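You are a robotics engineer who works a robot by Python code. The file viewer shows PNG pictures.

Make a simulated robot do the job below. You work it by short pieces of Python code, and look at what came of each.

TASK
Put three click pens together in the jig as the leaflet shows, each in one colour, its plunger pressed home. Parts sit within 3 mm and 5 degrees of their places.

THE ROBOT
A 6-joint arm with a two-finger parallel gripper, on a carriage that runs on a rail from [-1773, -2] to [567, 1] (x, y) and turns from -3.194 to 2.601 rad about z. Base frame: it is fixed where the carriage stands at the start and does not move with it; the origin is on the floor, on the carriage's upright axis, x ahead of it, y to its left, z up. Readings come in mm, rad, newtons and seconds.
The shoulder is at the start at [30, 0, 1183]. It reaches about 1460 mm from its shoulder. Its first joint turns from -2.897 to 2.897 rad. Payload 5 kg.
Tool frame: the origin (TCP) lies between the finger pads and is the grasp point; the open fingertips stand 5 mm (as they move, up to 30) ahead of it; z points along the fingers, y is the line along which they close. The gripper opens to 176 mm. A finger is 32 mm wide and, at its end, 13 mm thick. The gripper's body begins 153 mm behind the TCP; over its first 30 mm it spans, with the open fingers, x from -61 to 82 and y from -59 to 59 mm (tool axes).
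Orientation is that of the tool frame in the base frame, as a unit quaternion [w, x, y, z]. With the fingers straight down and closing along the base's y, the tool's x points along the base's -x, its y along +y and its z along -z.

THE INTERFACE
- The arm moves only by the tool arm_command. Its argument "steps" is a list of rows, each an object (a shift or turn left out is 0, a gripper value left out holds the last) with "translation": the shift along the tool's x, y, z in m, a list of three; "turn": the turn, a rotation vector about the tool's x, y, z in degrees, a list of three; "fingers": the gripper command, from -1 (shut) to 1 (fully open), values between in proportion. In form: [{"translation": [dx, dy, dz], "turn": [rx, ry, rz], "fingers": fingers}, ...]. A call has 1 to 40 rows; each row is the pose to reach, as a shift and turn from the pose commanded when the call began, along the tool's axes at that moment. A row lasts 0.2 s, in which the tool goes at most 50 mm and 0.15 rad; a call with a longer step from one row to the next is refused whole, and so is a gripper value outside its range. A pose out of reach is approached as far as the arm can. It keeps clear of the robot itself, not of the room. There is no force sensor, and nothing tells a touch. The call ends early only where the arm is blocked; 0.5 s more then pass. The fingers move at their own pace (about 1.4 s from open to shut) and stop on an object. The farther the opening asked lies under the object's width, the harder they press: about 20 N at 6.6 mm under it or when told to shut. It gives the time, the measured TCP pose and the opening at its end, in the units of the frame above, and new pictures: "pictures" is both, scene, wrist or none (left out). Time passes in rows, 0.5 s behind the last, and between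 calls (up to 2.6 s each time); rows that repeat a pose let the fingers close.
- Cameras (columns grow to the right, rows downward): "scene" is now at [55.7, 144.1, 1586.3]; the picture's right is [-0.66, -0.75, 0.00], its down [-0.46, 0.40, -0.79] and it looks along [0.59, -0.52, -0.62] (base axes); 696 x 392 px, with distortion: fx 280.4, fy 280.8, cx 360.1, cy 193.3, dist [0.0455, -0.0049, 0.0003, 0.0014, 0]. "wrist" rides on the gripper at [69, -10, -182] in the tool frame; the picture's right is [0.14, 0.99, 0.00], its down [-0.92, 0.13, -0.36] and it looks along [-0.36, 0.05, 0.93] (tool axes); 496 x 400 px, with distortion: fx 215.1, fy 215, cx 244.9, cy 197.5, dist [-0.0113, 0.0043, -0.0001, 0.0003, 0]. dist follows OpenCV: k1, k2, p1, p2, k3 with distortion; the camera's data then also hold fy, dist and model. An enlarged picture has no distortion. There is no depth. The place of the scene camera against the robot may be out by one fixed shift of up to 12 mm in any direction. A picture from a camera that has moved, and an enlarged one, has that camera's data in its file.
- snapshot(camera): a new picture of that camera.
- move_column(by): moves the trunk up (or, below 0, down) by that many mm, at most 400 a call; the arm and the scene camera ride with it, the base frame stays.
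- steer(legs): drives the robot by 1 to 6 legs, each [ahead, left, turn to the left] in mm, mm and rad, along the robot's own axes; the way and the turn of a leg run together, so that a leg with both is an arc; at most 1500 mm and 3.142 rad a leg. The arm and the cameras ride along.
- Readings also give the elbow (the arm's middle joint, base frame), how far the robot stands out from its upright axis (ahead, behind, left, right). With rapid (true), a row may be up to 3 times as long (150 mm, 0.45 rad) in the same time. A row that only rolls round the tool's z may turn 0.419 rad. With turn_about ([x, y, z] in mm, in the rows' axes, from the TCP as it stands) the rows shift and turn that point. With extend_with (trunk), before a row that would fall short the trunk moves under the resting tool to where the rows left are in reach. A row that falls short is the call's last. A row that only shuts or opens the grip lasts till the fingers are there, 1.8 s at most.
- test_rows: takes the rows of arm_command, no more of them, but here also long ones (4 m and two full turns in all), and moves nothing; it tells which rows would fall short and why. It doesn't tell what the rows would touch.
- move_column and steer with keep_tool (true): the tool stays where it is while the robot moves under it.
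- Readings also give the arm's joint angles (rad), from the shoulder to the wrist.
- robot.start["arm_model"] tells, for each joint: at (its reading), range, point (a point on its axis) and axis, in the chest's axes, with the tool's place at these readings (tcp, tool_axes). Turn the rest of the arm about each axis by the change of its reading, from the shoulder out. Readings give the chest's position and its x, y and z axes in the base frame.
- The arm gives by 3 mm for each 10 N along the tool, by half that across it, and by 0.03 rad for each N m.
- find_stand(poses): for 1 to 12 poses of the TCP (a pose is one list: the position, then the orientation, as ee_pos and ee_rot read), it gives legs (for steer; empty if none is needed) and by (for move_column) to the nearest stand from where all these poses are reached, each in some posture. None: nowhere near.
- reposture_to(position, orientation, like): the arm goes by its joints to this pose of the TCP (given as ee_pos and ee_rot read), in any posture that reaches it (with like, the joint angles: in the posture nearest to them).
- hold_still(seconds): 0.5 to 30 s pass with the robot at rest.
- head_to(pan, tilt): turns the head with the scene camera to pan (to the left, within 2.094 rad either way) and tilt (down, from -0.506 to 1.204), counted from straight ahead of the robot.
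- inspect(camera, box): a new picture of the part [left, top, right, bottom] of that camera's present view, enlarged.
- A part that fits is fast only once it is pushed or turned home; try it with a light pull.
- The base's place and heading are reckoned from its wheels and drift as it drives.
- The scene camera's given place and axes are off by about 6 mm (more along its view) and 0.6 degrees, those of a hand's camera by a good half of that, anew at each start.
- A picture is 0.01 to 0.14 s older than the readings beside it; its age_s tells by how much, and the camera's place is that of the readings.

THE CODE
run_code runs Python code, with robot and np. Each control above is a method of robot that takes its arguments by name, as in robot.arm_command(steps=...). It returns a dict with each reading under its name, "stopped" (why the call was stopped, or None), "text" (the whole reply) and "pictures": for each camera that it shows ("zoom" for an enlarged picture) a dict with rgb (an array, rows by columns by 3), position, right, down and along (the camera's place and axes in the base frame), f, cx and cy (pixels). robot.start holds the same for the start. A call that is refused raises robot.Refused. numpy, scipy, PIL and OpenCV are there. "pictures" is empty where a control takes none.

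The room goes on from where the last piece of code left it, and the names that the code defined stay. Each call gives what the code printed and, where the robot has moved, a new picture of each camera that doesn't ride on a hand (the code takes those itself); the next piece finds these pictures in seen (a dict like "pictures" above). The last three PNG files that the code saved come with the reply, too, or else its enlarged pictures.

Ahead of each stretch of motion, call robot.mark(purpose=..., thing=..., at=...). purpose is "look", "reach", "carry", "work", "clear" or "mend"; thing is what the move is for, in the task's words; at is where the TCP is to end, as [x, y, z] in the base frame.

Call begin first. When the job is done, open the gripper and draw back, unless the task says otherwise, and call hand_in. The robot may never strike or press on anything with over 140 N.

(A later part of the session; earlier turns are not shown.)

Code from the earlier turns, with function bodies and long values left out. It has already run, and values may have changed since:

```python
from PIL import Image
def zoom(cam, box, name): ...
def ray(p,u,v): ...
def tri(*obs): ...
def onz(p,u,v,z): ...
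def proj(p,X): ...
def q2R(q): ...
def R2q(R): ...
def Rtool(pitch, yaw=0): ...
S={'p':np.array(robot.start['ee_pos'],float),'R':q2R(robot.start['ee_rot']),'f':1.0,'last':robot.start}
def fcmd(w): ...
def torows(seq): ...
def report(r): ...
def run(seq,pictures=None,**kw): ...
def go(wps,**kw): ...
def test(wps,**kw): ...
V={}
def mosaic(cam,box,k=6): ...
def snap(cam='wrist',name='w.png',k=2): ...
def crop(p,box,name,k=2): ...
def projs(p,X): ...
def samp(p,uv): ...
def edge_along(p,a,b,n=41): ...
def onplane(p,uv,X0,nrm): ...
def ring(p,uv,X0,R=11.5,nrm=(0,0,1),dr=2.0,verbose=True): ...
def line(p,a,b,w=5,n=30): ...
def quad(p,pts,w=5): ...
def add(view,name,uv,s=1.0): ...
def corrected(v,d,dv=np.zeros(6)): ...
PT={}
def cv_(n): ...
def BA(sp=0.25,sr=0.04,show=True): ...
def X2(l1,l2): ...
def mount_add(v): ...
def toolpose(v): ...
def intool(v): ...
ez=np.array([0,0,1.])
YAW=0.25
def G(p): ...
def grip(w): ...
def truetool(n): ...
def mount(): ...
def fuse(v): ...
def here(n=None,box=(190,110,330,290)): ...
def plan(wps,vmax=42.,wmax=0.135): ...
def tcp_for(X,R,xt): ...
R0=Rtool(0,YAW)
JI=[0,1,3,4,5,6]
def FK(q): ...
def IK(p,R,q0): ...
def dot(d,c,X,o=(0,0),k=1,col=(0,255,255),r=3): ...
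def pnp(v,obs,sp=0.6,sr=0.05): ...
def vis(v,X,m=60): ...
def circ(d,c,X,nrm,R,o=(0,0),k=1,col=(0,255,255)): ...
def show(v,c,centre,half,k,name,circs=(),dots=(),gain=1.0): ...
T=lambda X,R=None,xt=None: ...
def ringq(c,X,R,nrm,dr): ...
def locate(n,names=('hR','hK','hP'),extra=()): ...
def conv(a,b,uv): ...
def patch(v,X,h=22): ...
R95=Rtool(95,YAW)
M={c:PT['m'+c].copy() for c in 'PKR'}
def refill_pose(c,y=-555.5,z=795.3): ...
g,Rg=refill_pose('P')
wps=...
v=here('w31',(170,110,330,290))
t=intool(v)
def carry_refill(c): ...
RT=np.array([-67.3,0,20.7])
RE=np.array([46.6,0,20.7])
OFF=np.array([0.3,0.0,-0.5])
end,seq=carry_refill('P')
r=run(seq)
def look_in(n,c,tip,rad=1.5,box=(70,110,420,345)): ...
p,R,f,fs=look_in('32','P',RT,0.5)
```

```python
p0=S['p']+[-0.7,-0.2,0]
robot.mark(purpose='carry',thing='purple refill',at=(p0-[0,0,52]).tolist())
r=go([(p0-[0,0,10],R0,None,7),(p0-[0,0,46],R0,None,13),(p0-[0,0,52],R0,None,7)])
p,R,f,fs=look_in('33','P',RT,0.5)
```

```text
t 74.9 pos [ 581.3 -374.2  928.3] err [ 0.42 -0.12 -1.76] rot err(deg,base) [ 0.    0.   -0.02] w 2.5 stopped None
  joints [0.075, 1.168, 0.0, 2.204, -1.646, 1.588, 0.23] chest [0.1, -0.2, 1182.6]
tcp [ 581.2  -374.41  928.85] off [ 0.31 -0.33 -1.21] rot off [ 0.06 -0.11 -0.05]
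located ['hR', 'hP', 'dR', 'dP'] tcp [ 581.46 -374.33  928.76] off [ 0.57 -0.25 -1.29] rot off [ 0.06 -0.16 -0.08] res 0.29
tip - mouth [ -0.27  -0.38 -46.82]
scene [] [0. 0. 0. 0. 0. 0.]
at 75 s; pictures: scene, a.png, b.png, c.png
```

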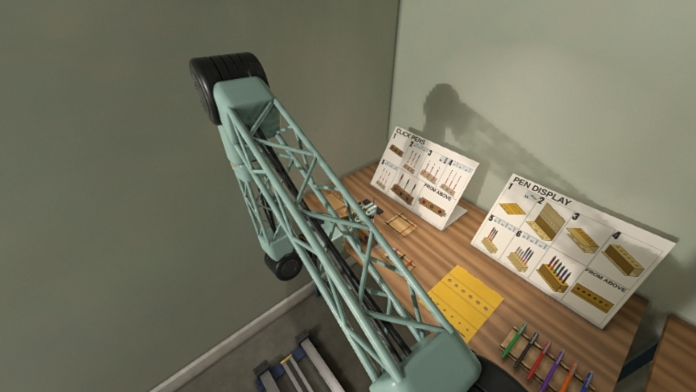

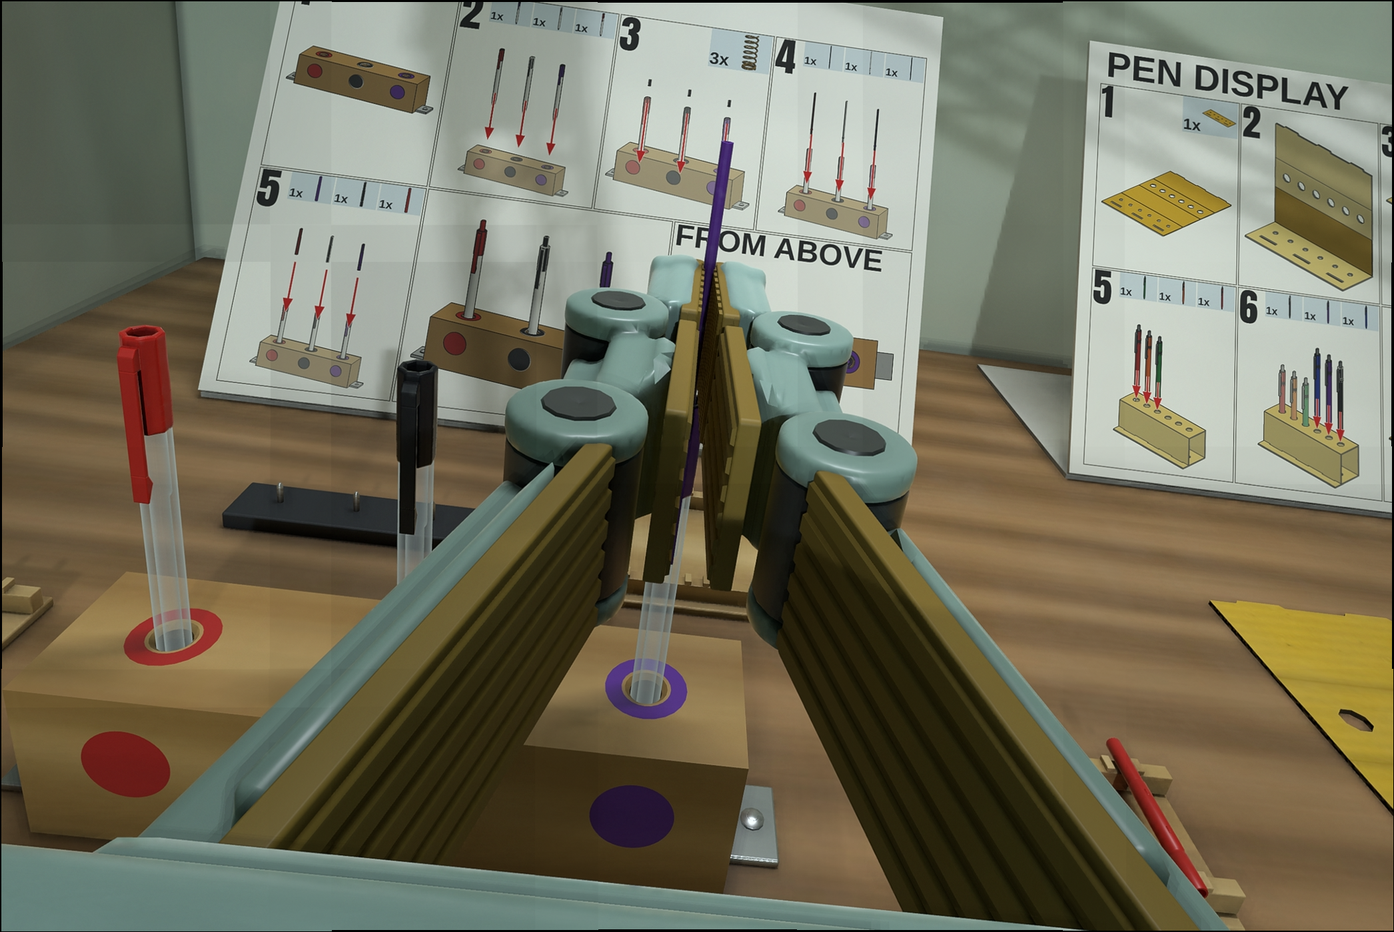

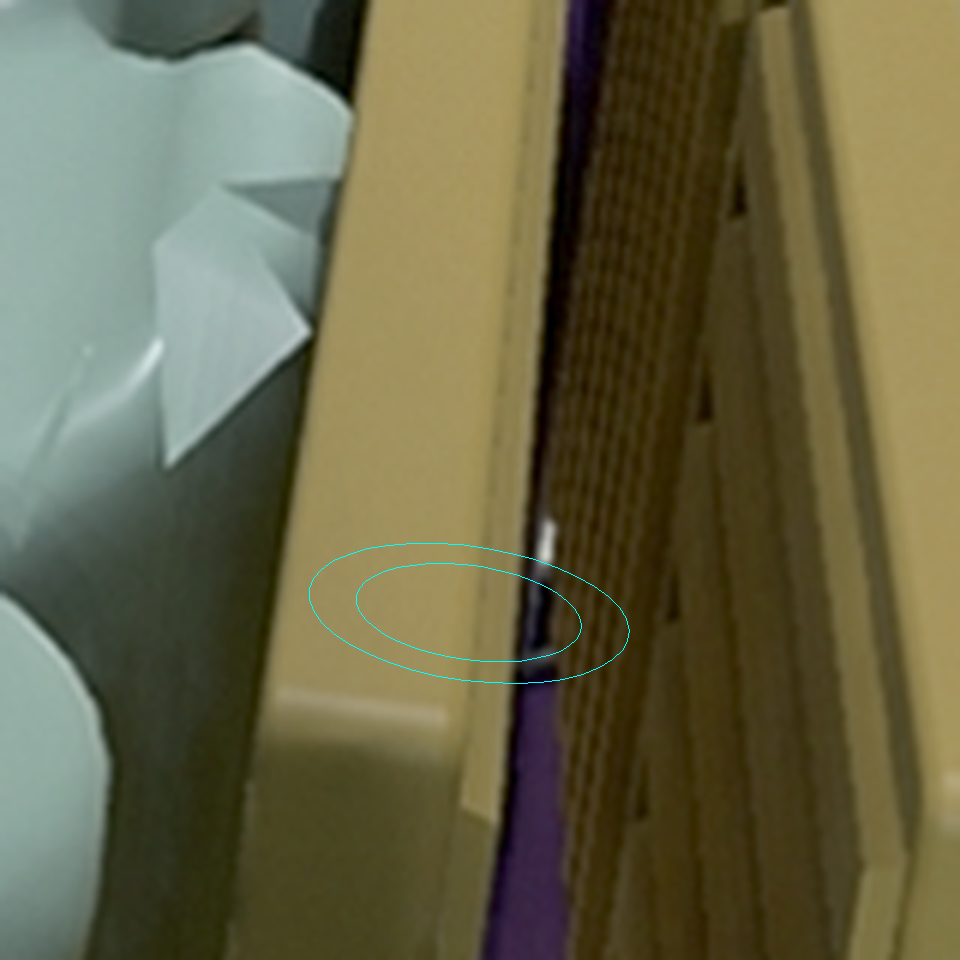

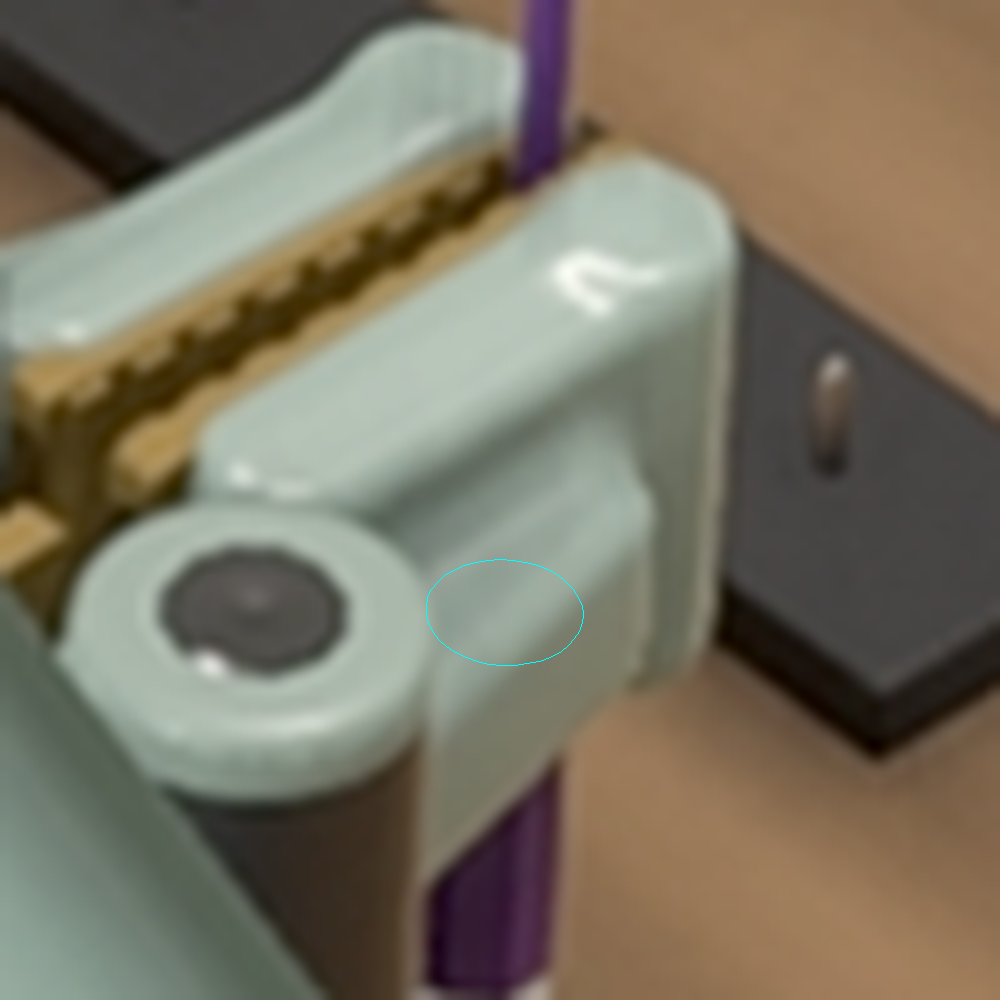

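```python
robot.mark(purpose='clear',thing='purple refill',at=S['p'].tolist())
r=grip(14)
v=here('w34',(150,130,330,330));p,R=locate('w34',names=('hR','hK','hP','dR','dK','dP'));c=cv_('w34')
f=show(v,c,M['P']-[0,0,50],300,2,'a.png',gain=1.2)
```

```text
t 75.5 pos [ 581.3 -374.2  928.5] err [ 0.42 -0.12 -1.56] rot err(deg,base) [ 0.   -0.11 -0.14] w 13.5 stopped None
  joints [0.075, 1.166, 0.0, 2.203, -1.646, 1.588, 0.23] chest [0.1, -0.2, 1182.6]
tcp [ 581.16 -374.43  929.06] off [ 0.27 -0.35 -0.99] rot off [ 0.09 -0.15 -0.13]
located ['hP', 'dP'] tcp [ 581.33 -374.11  928.73] off [ 0.45 -0.03 -1.33] rot off [ 0.1  -0.16 -0.12] res 0.03
at 76 s; pictures: scene, a.png
```

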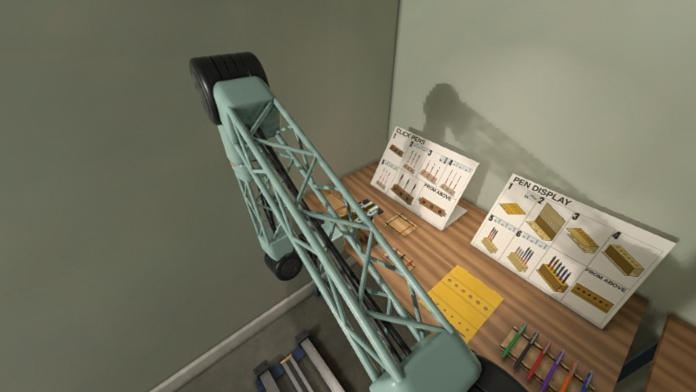

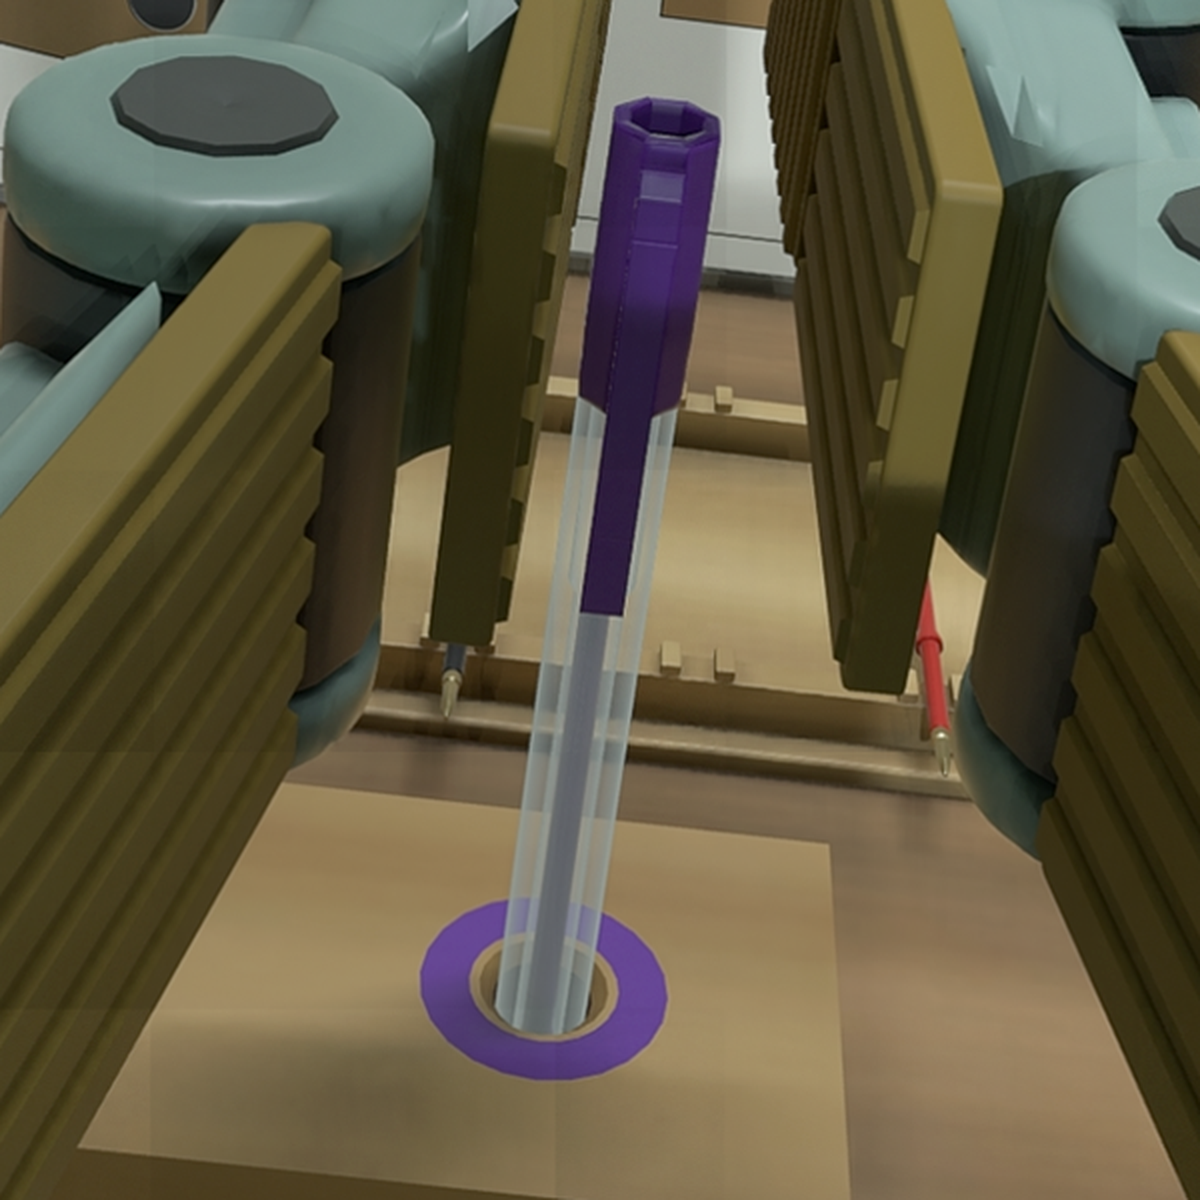

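```python
def fetch_refill(c,n):
    global OFF
    OFF=np.array([0.4,-0.1,-1.4])
    g,Rg=refill_pose(c);p0=S['p'].copy()
    robot.mark(purpose='reach',thing={'K':'black','R':'red'}[c]+' refill',at=g.tolist())
    wps=[(p0+[0,-6,32],Rtool(10,YAW),None,25),([(p0[0]+g[0])/2,-470,955],Rtool(55,YAW)),(G(g+[0,0,55]),Rg),(G(g+[0,0,18]),Rg,None,18),(G(g),Rg,None,8)]
    go(wps)
    v=here(n,(130,110,400,330));p,R=toolpose(v)
    Image.fromarray(v['rgb']).save('a.png')
    cc=cv_(n);print({k:projs(cc,PT[k])[0] for k in ('ref%s tip'%c,'ref%s end'%c,'rr1','rr2','rr3','jBR')})
    print([R.T@(PT['ref%s '%c+k]-p) for k in ('tip','end')])
fetch_refill('K','w35')
```

```text
t 80.2 pos [ 597.6 -555.1  794.4] err [ 0.7  0.3 -2.3] rot err(deg,base) [ 0.08 -0.08 -0.04] w 13.5 stopped None
  joints [0.777, 0.935, 0.0, 1.758, 0.005, 0.449, -2.353] chest [0.2, -0.3, 1182.6]
tcp [ 597.01 -555.16  794.72] off [ 0.1   0.24 -1.98] rot off [ 0.11 -0.09 -0.05]
{'refK tip': array([640.43, 837.97]), 'refK end': array([728.5 , 233.23]), 'rr1': array([1225.15,  360.19]), 'rr2': array([1236.88,  403.27]), 'rr3': array([1228.46,  433.85]), 'jBR': array([ 833.44, 1291.51])}
[array([-70.76,  -0.21,  21.36]), array([43.05, -0.3 , 21.15])]
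at 80 s; pictures: scene, a.png
```

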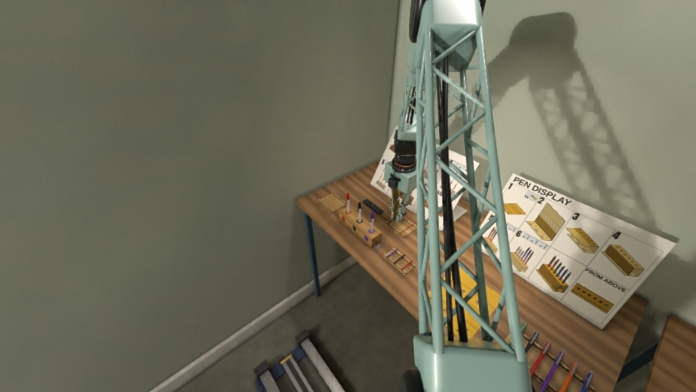

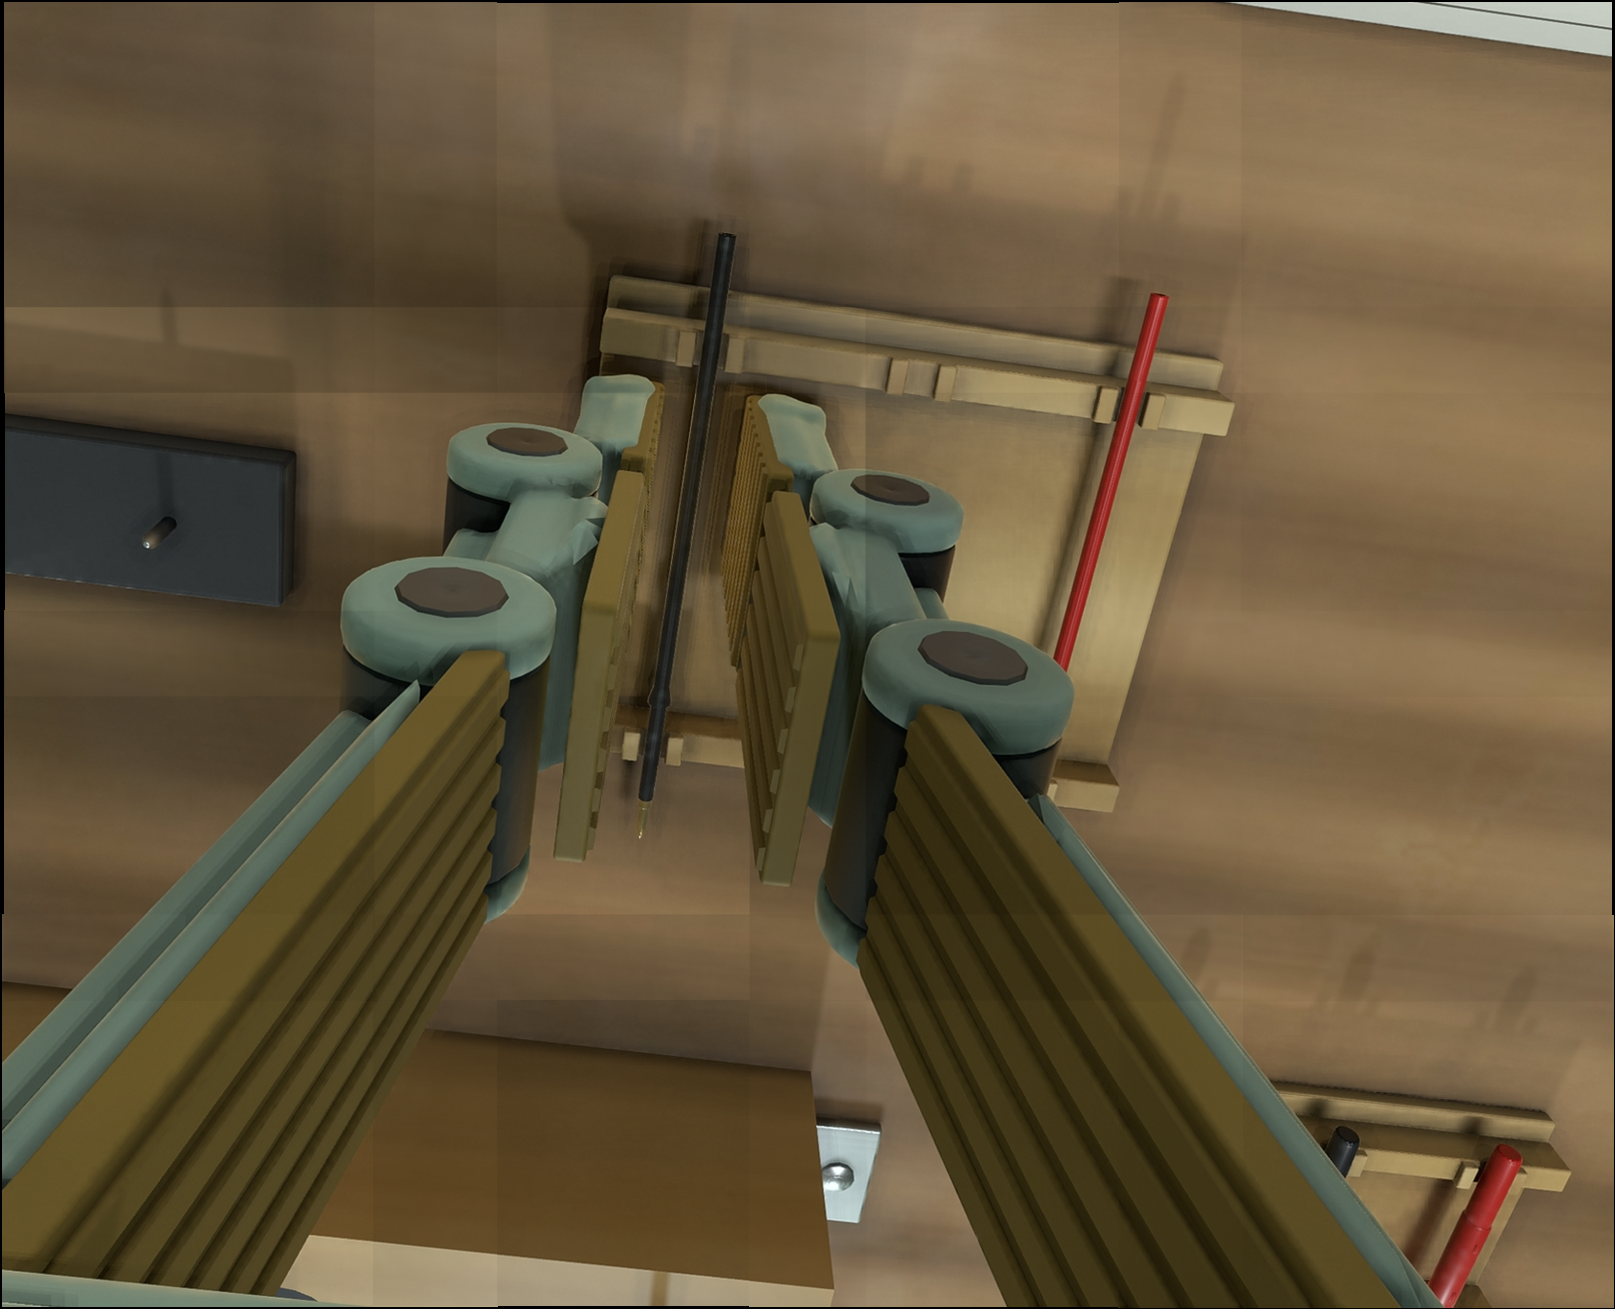

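```python
p,R=locate('w35',extra=[('refK end',(727,235),1),('refR end',(1160,296),1),('refK tip',(640,839),1),('rr1',(1223,361),1.5),('rr2',(1234,402),1.5),('rr3',(1226,434),1.5),('jBR',(833,1289),1.5)])
RT,RE=[R.T@(PT['refK '+k]-p) for k in ('tip','end')];print(RT,RE)
def grip_refill(c,n,end_uv,name):
    global RT,RE,OFF
    q0=np.array(S['last']['joint angles'])[JI]
    r=grip(0);q1=np.array(r['joint angles'])[JI];d=FK(q1)[0]-FK(q0)[0];print('moved at the grip',d)
    v=here(n,(170,110,330,290))
    RT[1]=RE[1]=0
    show(v,intool(v),RE,60,5,'d.png',dots=[RE])
    OFF=np.array([0.5,0.0,-1.0]);end,seq=carry_refill(c)
    robot.mark(purpose='carry',thing=name,at=end.tolist())
    return run(seq)
r=grip_refill('K','w36',None,'black refill')
p,R,f,fs=look_in('37','K',RT,0.5)
```

```text
located ['refK end', 'refR end', 'refK tip', 'rr1', 'rr2', 'rr3', 'jBR'] tcp [ 596.89 -555.48  795.15] off [-0.01 -0.08 -1.55] rot off [ 0.11 -0.07 -0.07] res 2.07
[-71.09  -0.3   21.8 ] [42.73 -0.44 21.59]
t 80.8 pos [ 597.5 -555.   794.7] err [ 0.6  0.4 -2. ] rot err(deg,base) [ 0.08 -0.08  0.05] w 2.3 stopped None
  joints [0.777, 0.935, 0.0, 1.759, 0.005, 0.449, -2.353] chest [0.1, -0.2, 1182.6]
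moved at the grip [-0.53  0.52 -0.24]
tcp [ 596.91 -555.03  794.96] off [ 0.01  0.37 -1.74] rot off [ 0.1  -0.09 -0.01]
min tip clearance 4.3326263866058525
t 84.9 pos [ 652.9 -371.6  986.1] err [ 1.22  0.68 -0.22] rot err(deg,base) [-0.17 -0.06  0.04] w 2.3 stopped None
  joints [0.063, 1.068, 0.0, 2.101, -1.639, 1.576, 0.03] chest [0.1, -0.1, 1182.6]
tcp [ 653.39 -371.82  986.02] off [ 1.71  0.46 -0.3 ] rot off [-0.11 -0.01  0.05]
located ['hK', 'hP'] tcp [ 653.08 -372.16  986.29] off [ 1.4   0.12 -0.03] rot off [-0.12 -0.01  0.04] res 0.2
tip - mouth [ 0.93 -0.03  7.02]
scene ['hR', 'hP'] [ 0.01  0.01  0.    0.09 -0.08  0.  ]
at 85 s; pictures: scene, a.png, b.png, c.png
```

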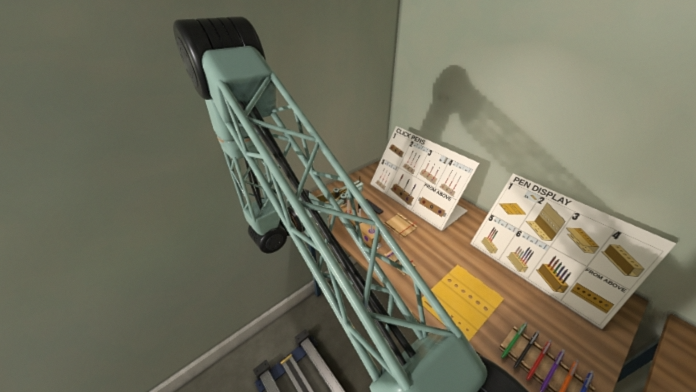

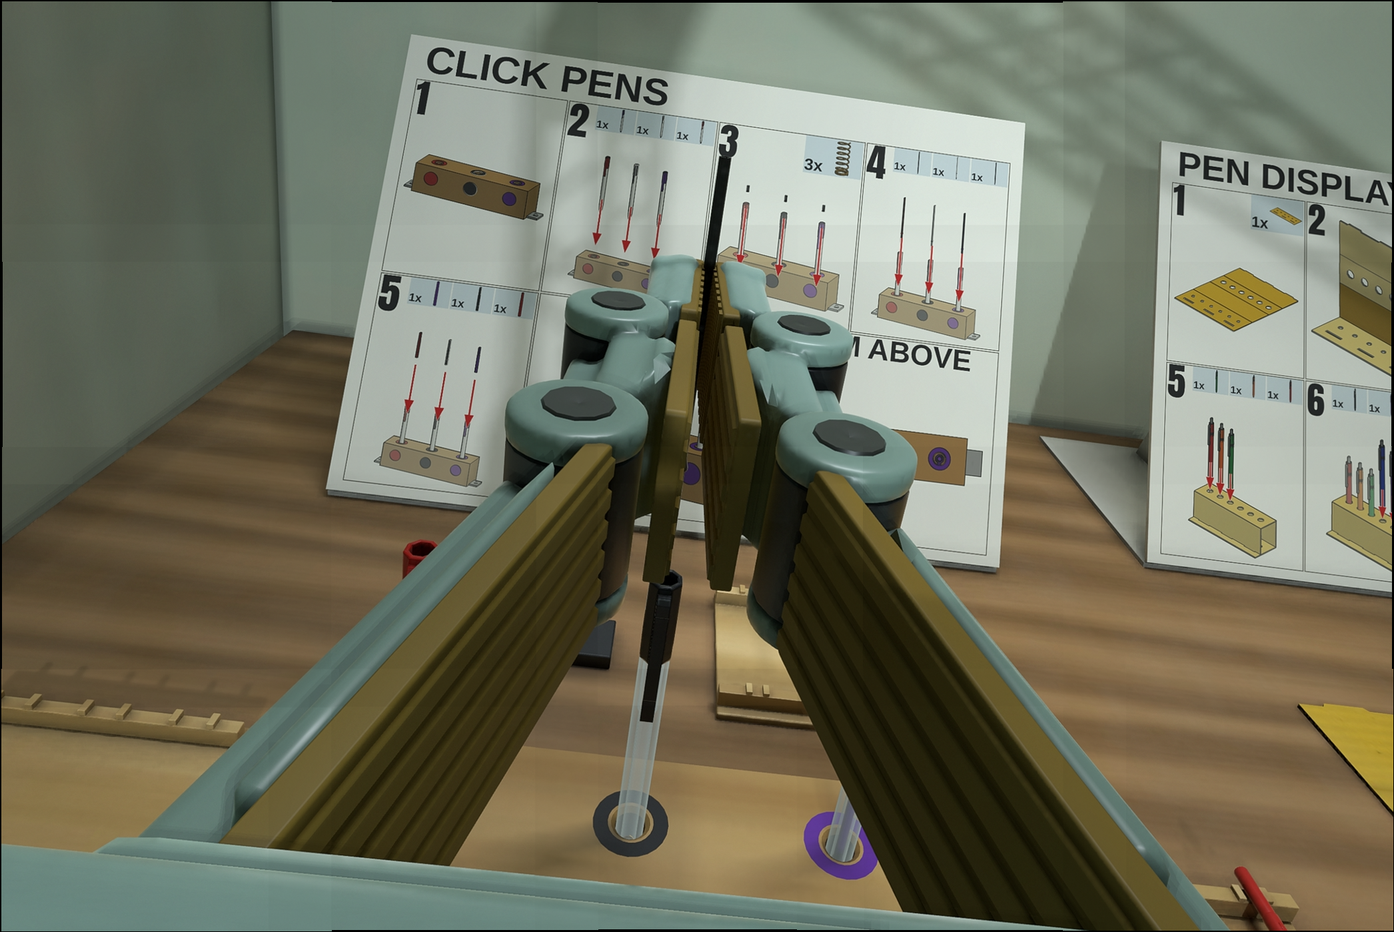

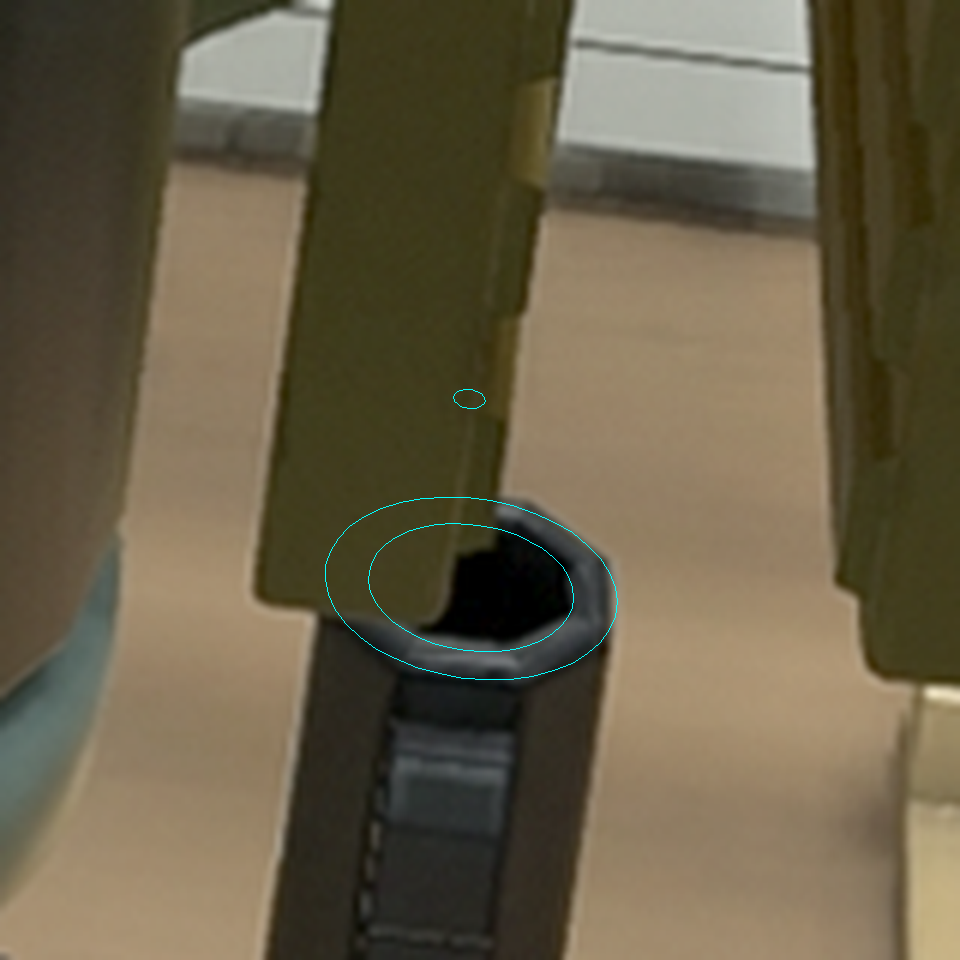

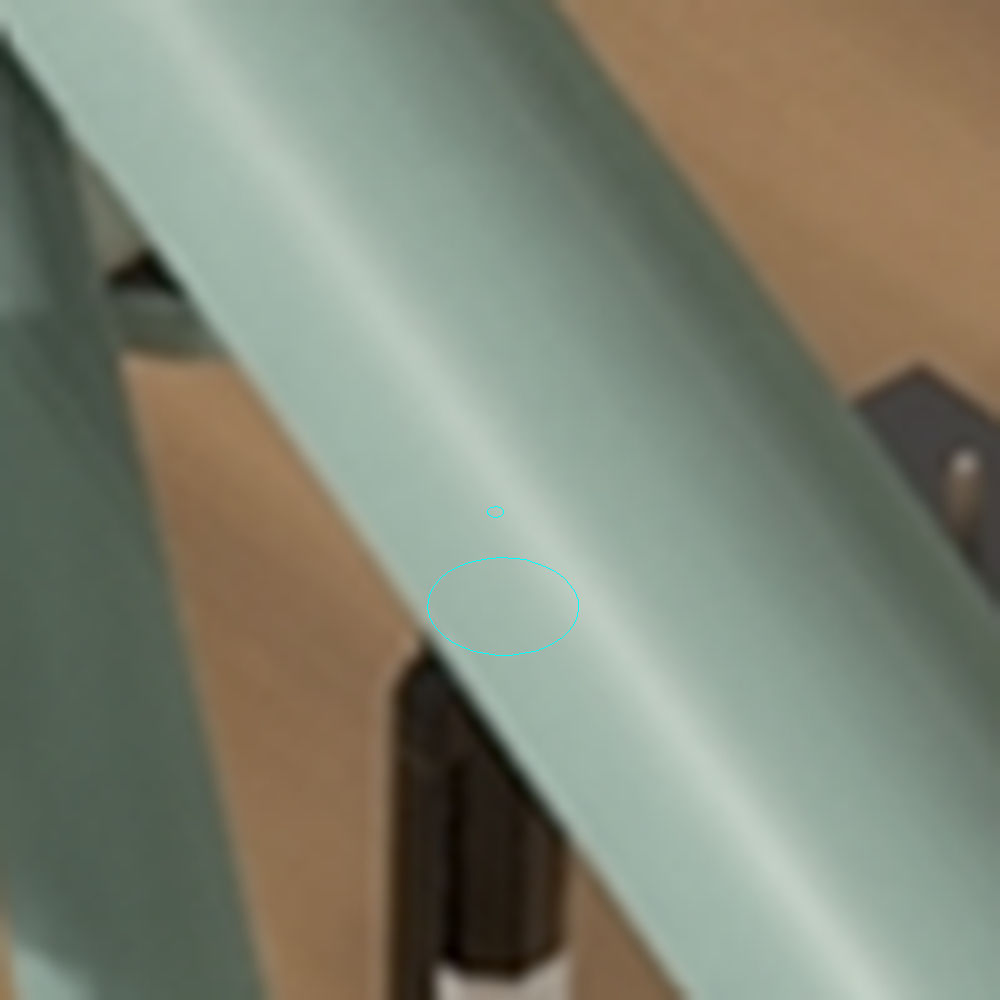

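```python
def feed_refill(c,n,nprev,corr,dz,name):
    p0=S['p']+[corr[0],corr[1],0]
    robot.mark(purpose='carry',thing=name,at=(p0-[0,0,dz]).tolist())
    go([(p0-[0,0,10],R0,None,7),(p0-[0,0,dz-6],R0,None,13),(p0-[0,0,dz],R0,None,7)])
    v=here(n,(150,110,330,330));p,R=locate(n,names=('hR','hK','hP','dR','dK','dP'));e=p+R@RT-M[c];print('tip - mouth',e)
    a=show(V[nprev],intool(V[nprev]),RE,50,6,'a.png',dots=[RE]);show(v,intool(v),RE,50,6,'b.png',dots=[RE])
    Image.fromarray(np.hstack([np.array(Image.open('a.png')),np.array(Image.open('b.png'))])).save('a.png')
    import os;os.remove('b.png')
    show(v,cv_(n),M[c]-[0,0,50],300,2,'c.png',gain=1.2)
feed_refill('K','w38','w37',(-0.7,0),57,'black refill')
```

```text
t 86.6 pos [ 650.7 -372.5  927.8] err [-0.28 -0.22 -1.52] rot err(deg,base) [-0.06  0.06  0.15] w 2.3 stopped None
  joints [0.065, 1.162, 0.0, 2.059, -1.639, 1.578, 0.08] chest [0.1, -0.2, 1182.6]
tcp [ 651.   -372.17  927.65] off [ 0.02  0.11 -1.67] rot off [-0.08  0.08  0.02]
located ['hK', 'dK'] tcp [ 651.4  -372.38  927.9 ] off [ 0.42 -0.1  -1.42] rot off [-0.09  0.07  0.02] res 0.06
tip - mouth [ -0.86  -0.21 -51.39]
at 87 s; pictures: scene, a.png, c.png
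```

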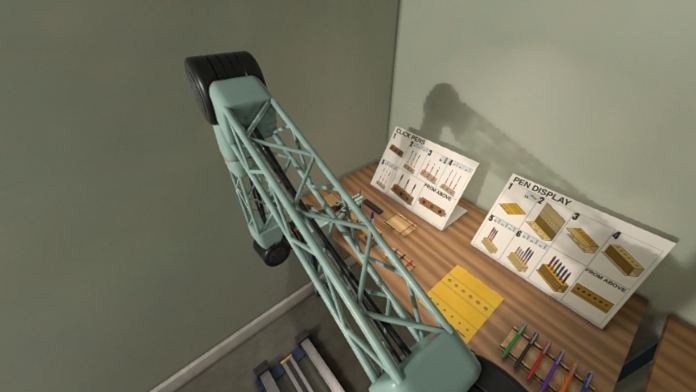

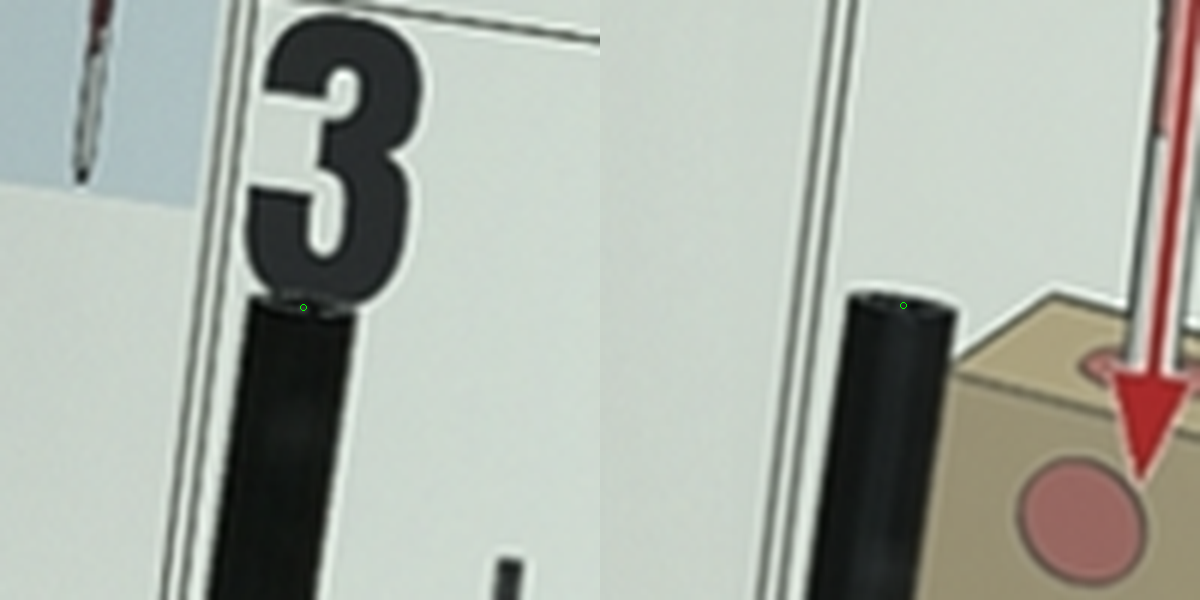

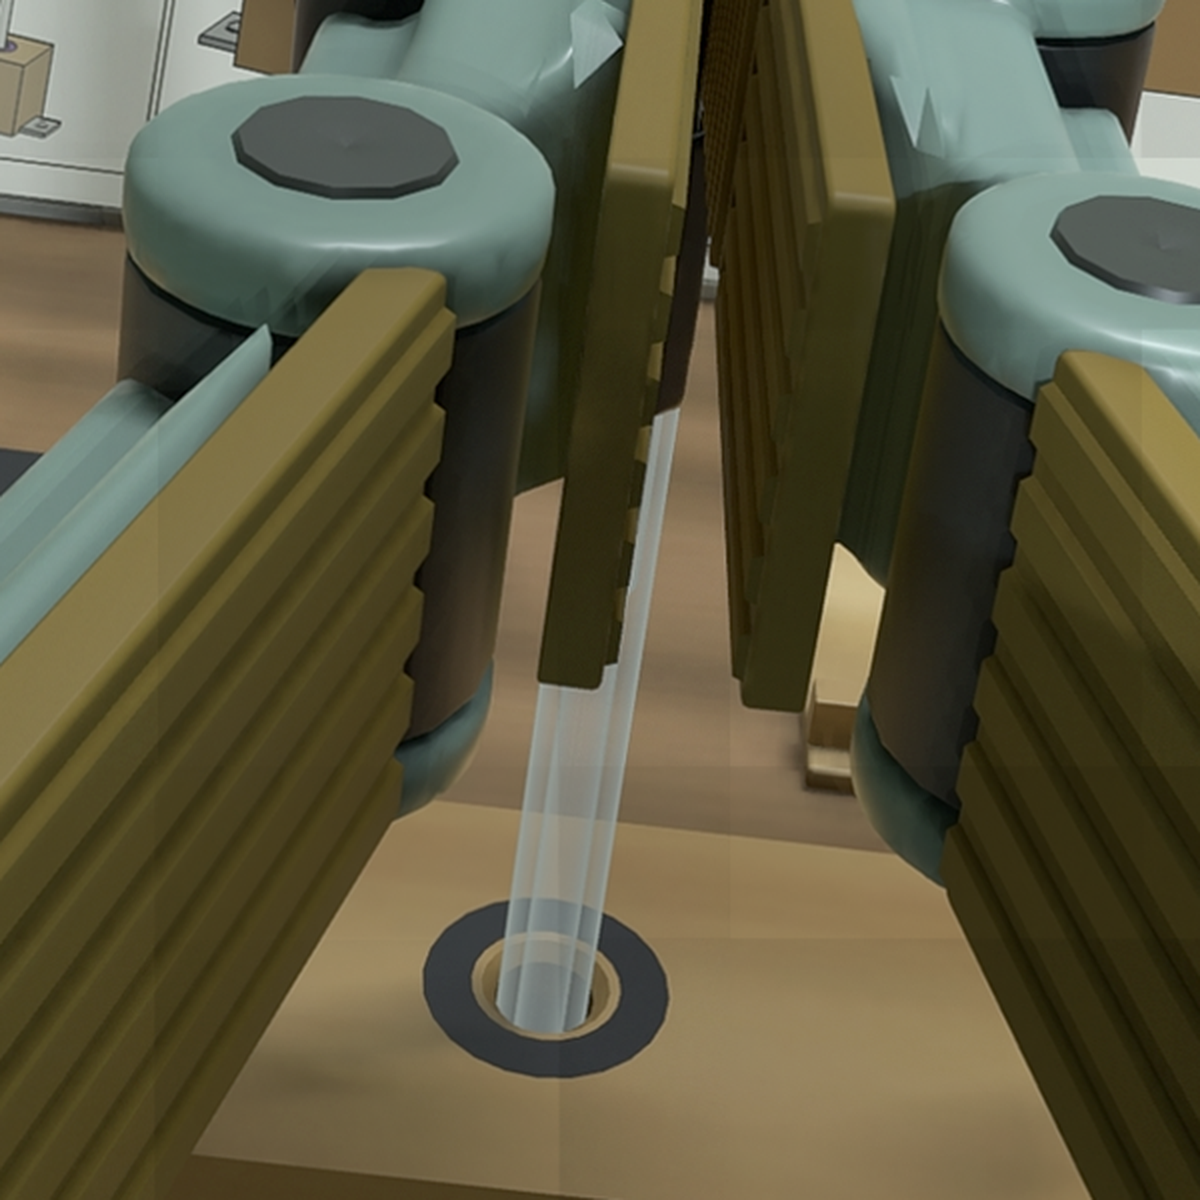

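```python
robot.mark(purpose='clear',thing='black refill',at=S['p'].tolist())
r=grip(14)
v=here('w39',(150,130,330,330));p,R=locate('w39',names=('hR','hK','hP','dR','dK','dP'));c=cv_('w39')
f=show(v,c,M['K']-[0,0,50],300,2,'a.png',gain=1.2)
```

```text
t 87.4 pos [ 650.8 -372.5  927.9] err [-0.18 -0.22 -1.42] rot err(deg,base) [-0.11  0.11 -0.02] w 13.9 stopped None
  joints [0.065, 1.162, 0.0, 2.059, -1.639, 1.578, 0.079] chest [0.1, -0.2, 1182.6]
tcp [ 651.09 -372.15  927.8 ] off [ 0.11  0.13 -1.53] rot off [-0.08  0.09 -0.05]
located ['hK', 'dK', 'dP'] tcp [ 651.57 -372.5   927.58] off [ 0.59 -0.22 -1.75] rot off [-0.08  0.07 -0.04] res 0.31
at 88 s; pictures: scene, a.png
```

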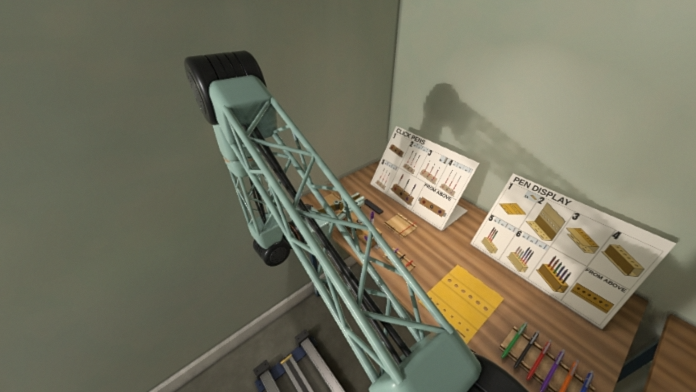

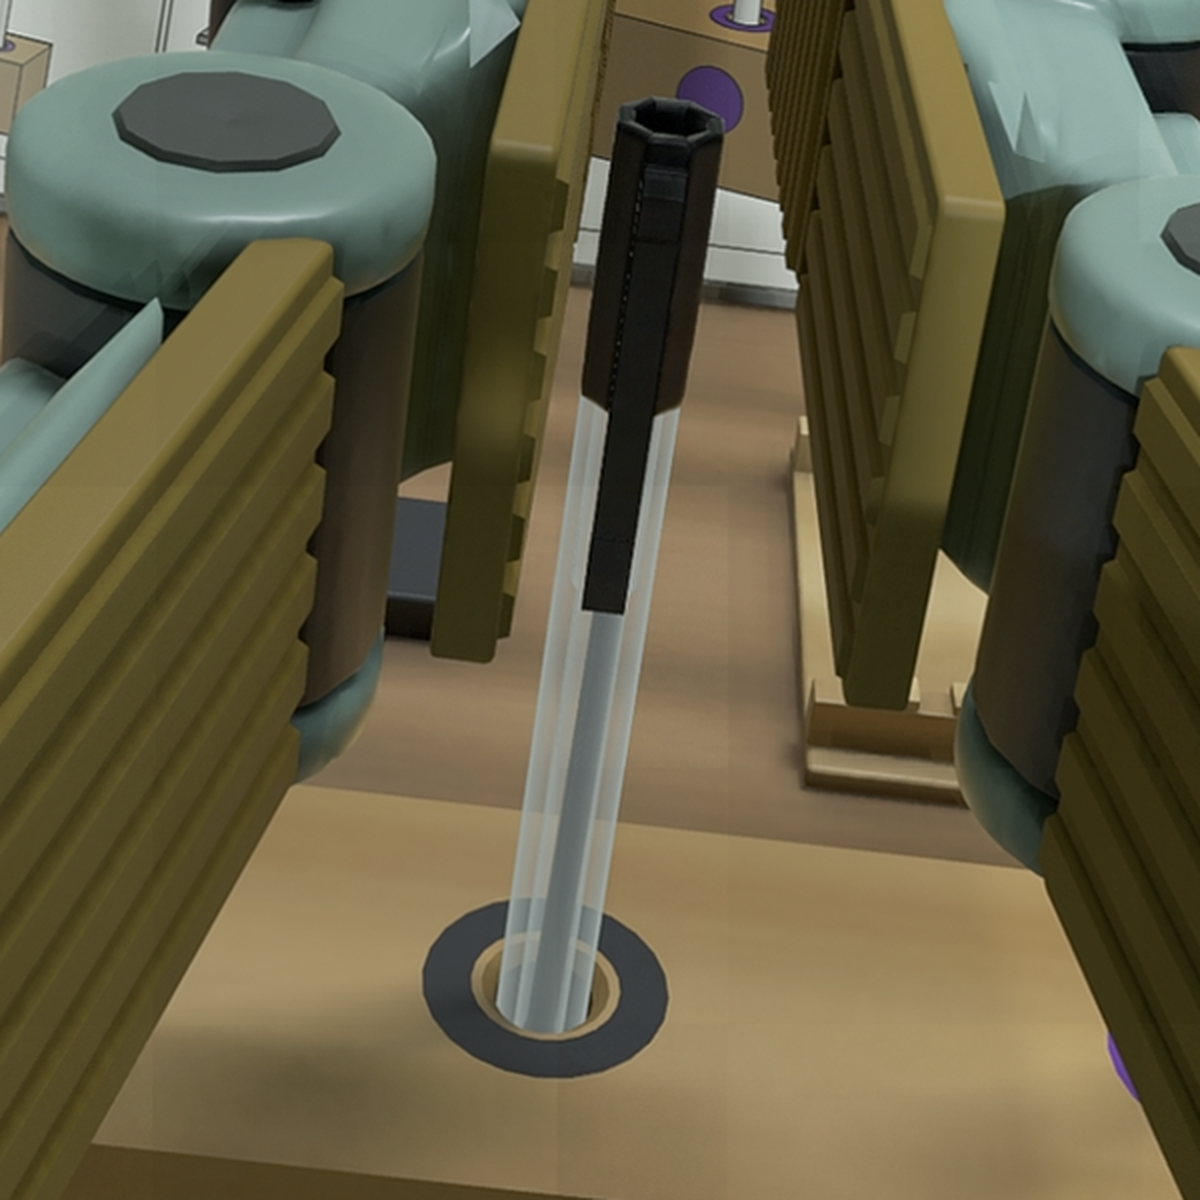

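```python
fetch_refill('R','w40')
```

```text
t 92.5 pos [ 527.8 -556.3  796.8] err [ 0.91 -0.9   0.1 ] rot err(deg,base) [-0.08  0.08 -0.11] w 13.9 stopped None
  joints [0.841, 0.897, 0.0, 1.88, -0.005, 0.365, -2.407] chest [0.2, -0.3, 1182.6]
tcp [ 527.16 -556.11  796.88] off [ 0.26 -0.71  0.18] rot off [-0.05  0.07 -0.07]
{'refR tip': array([640.8 , 836.19]), 'refR end': array([727.69, 236.85]), 'rr1': array([819.4 , 306.84]), 'rr2': array([819.41, 348.38]), 'rr3': array([814.79, 379.58]), 'jBR': array([ 448.42, 1246.03])}
[array([-71.74,  -0.08,  23.32]), array([42.13, -0.22, 23.44])]
at 92 s; pictures: scene, a.png
```

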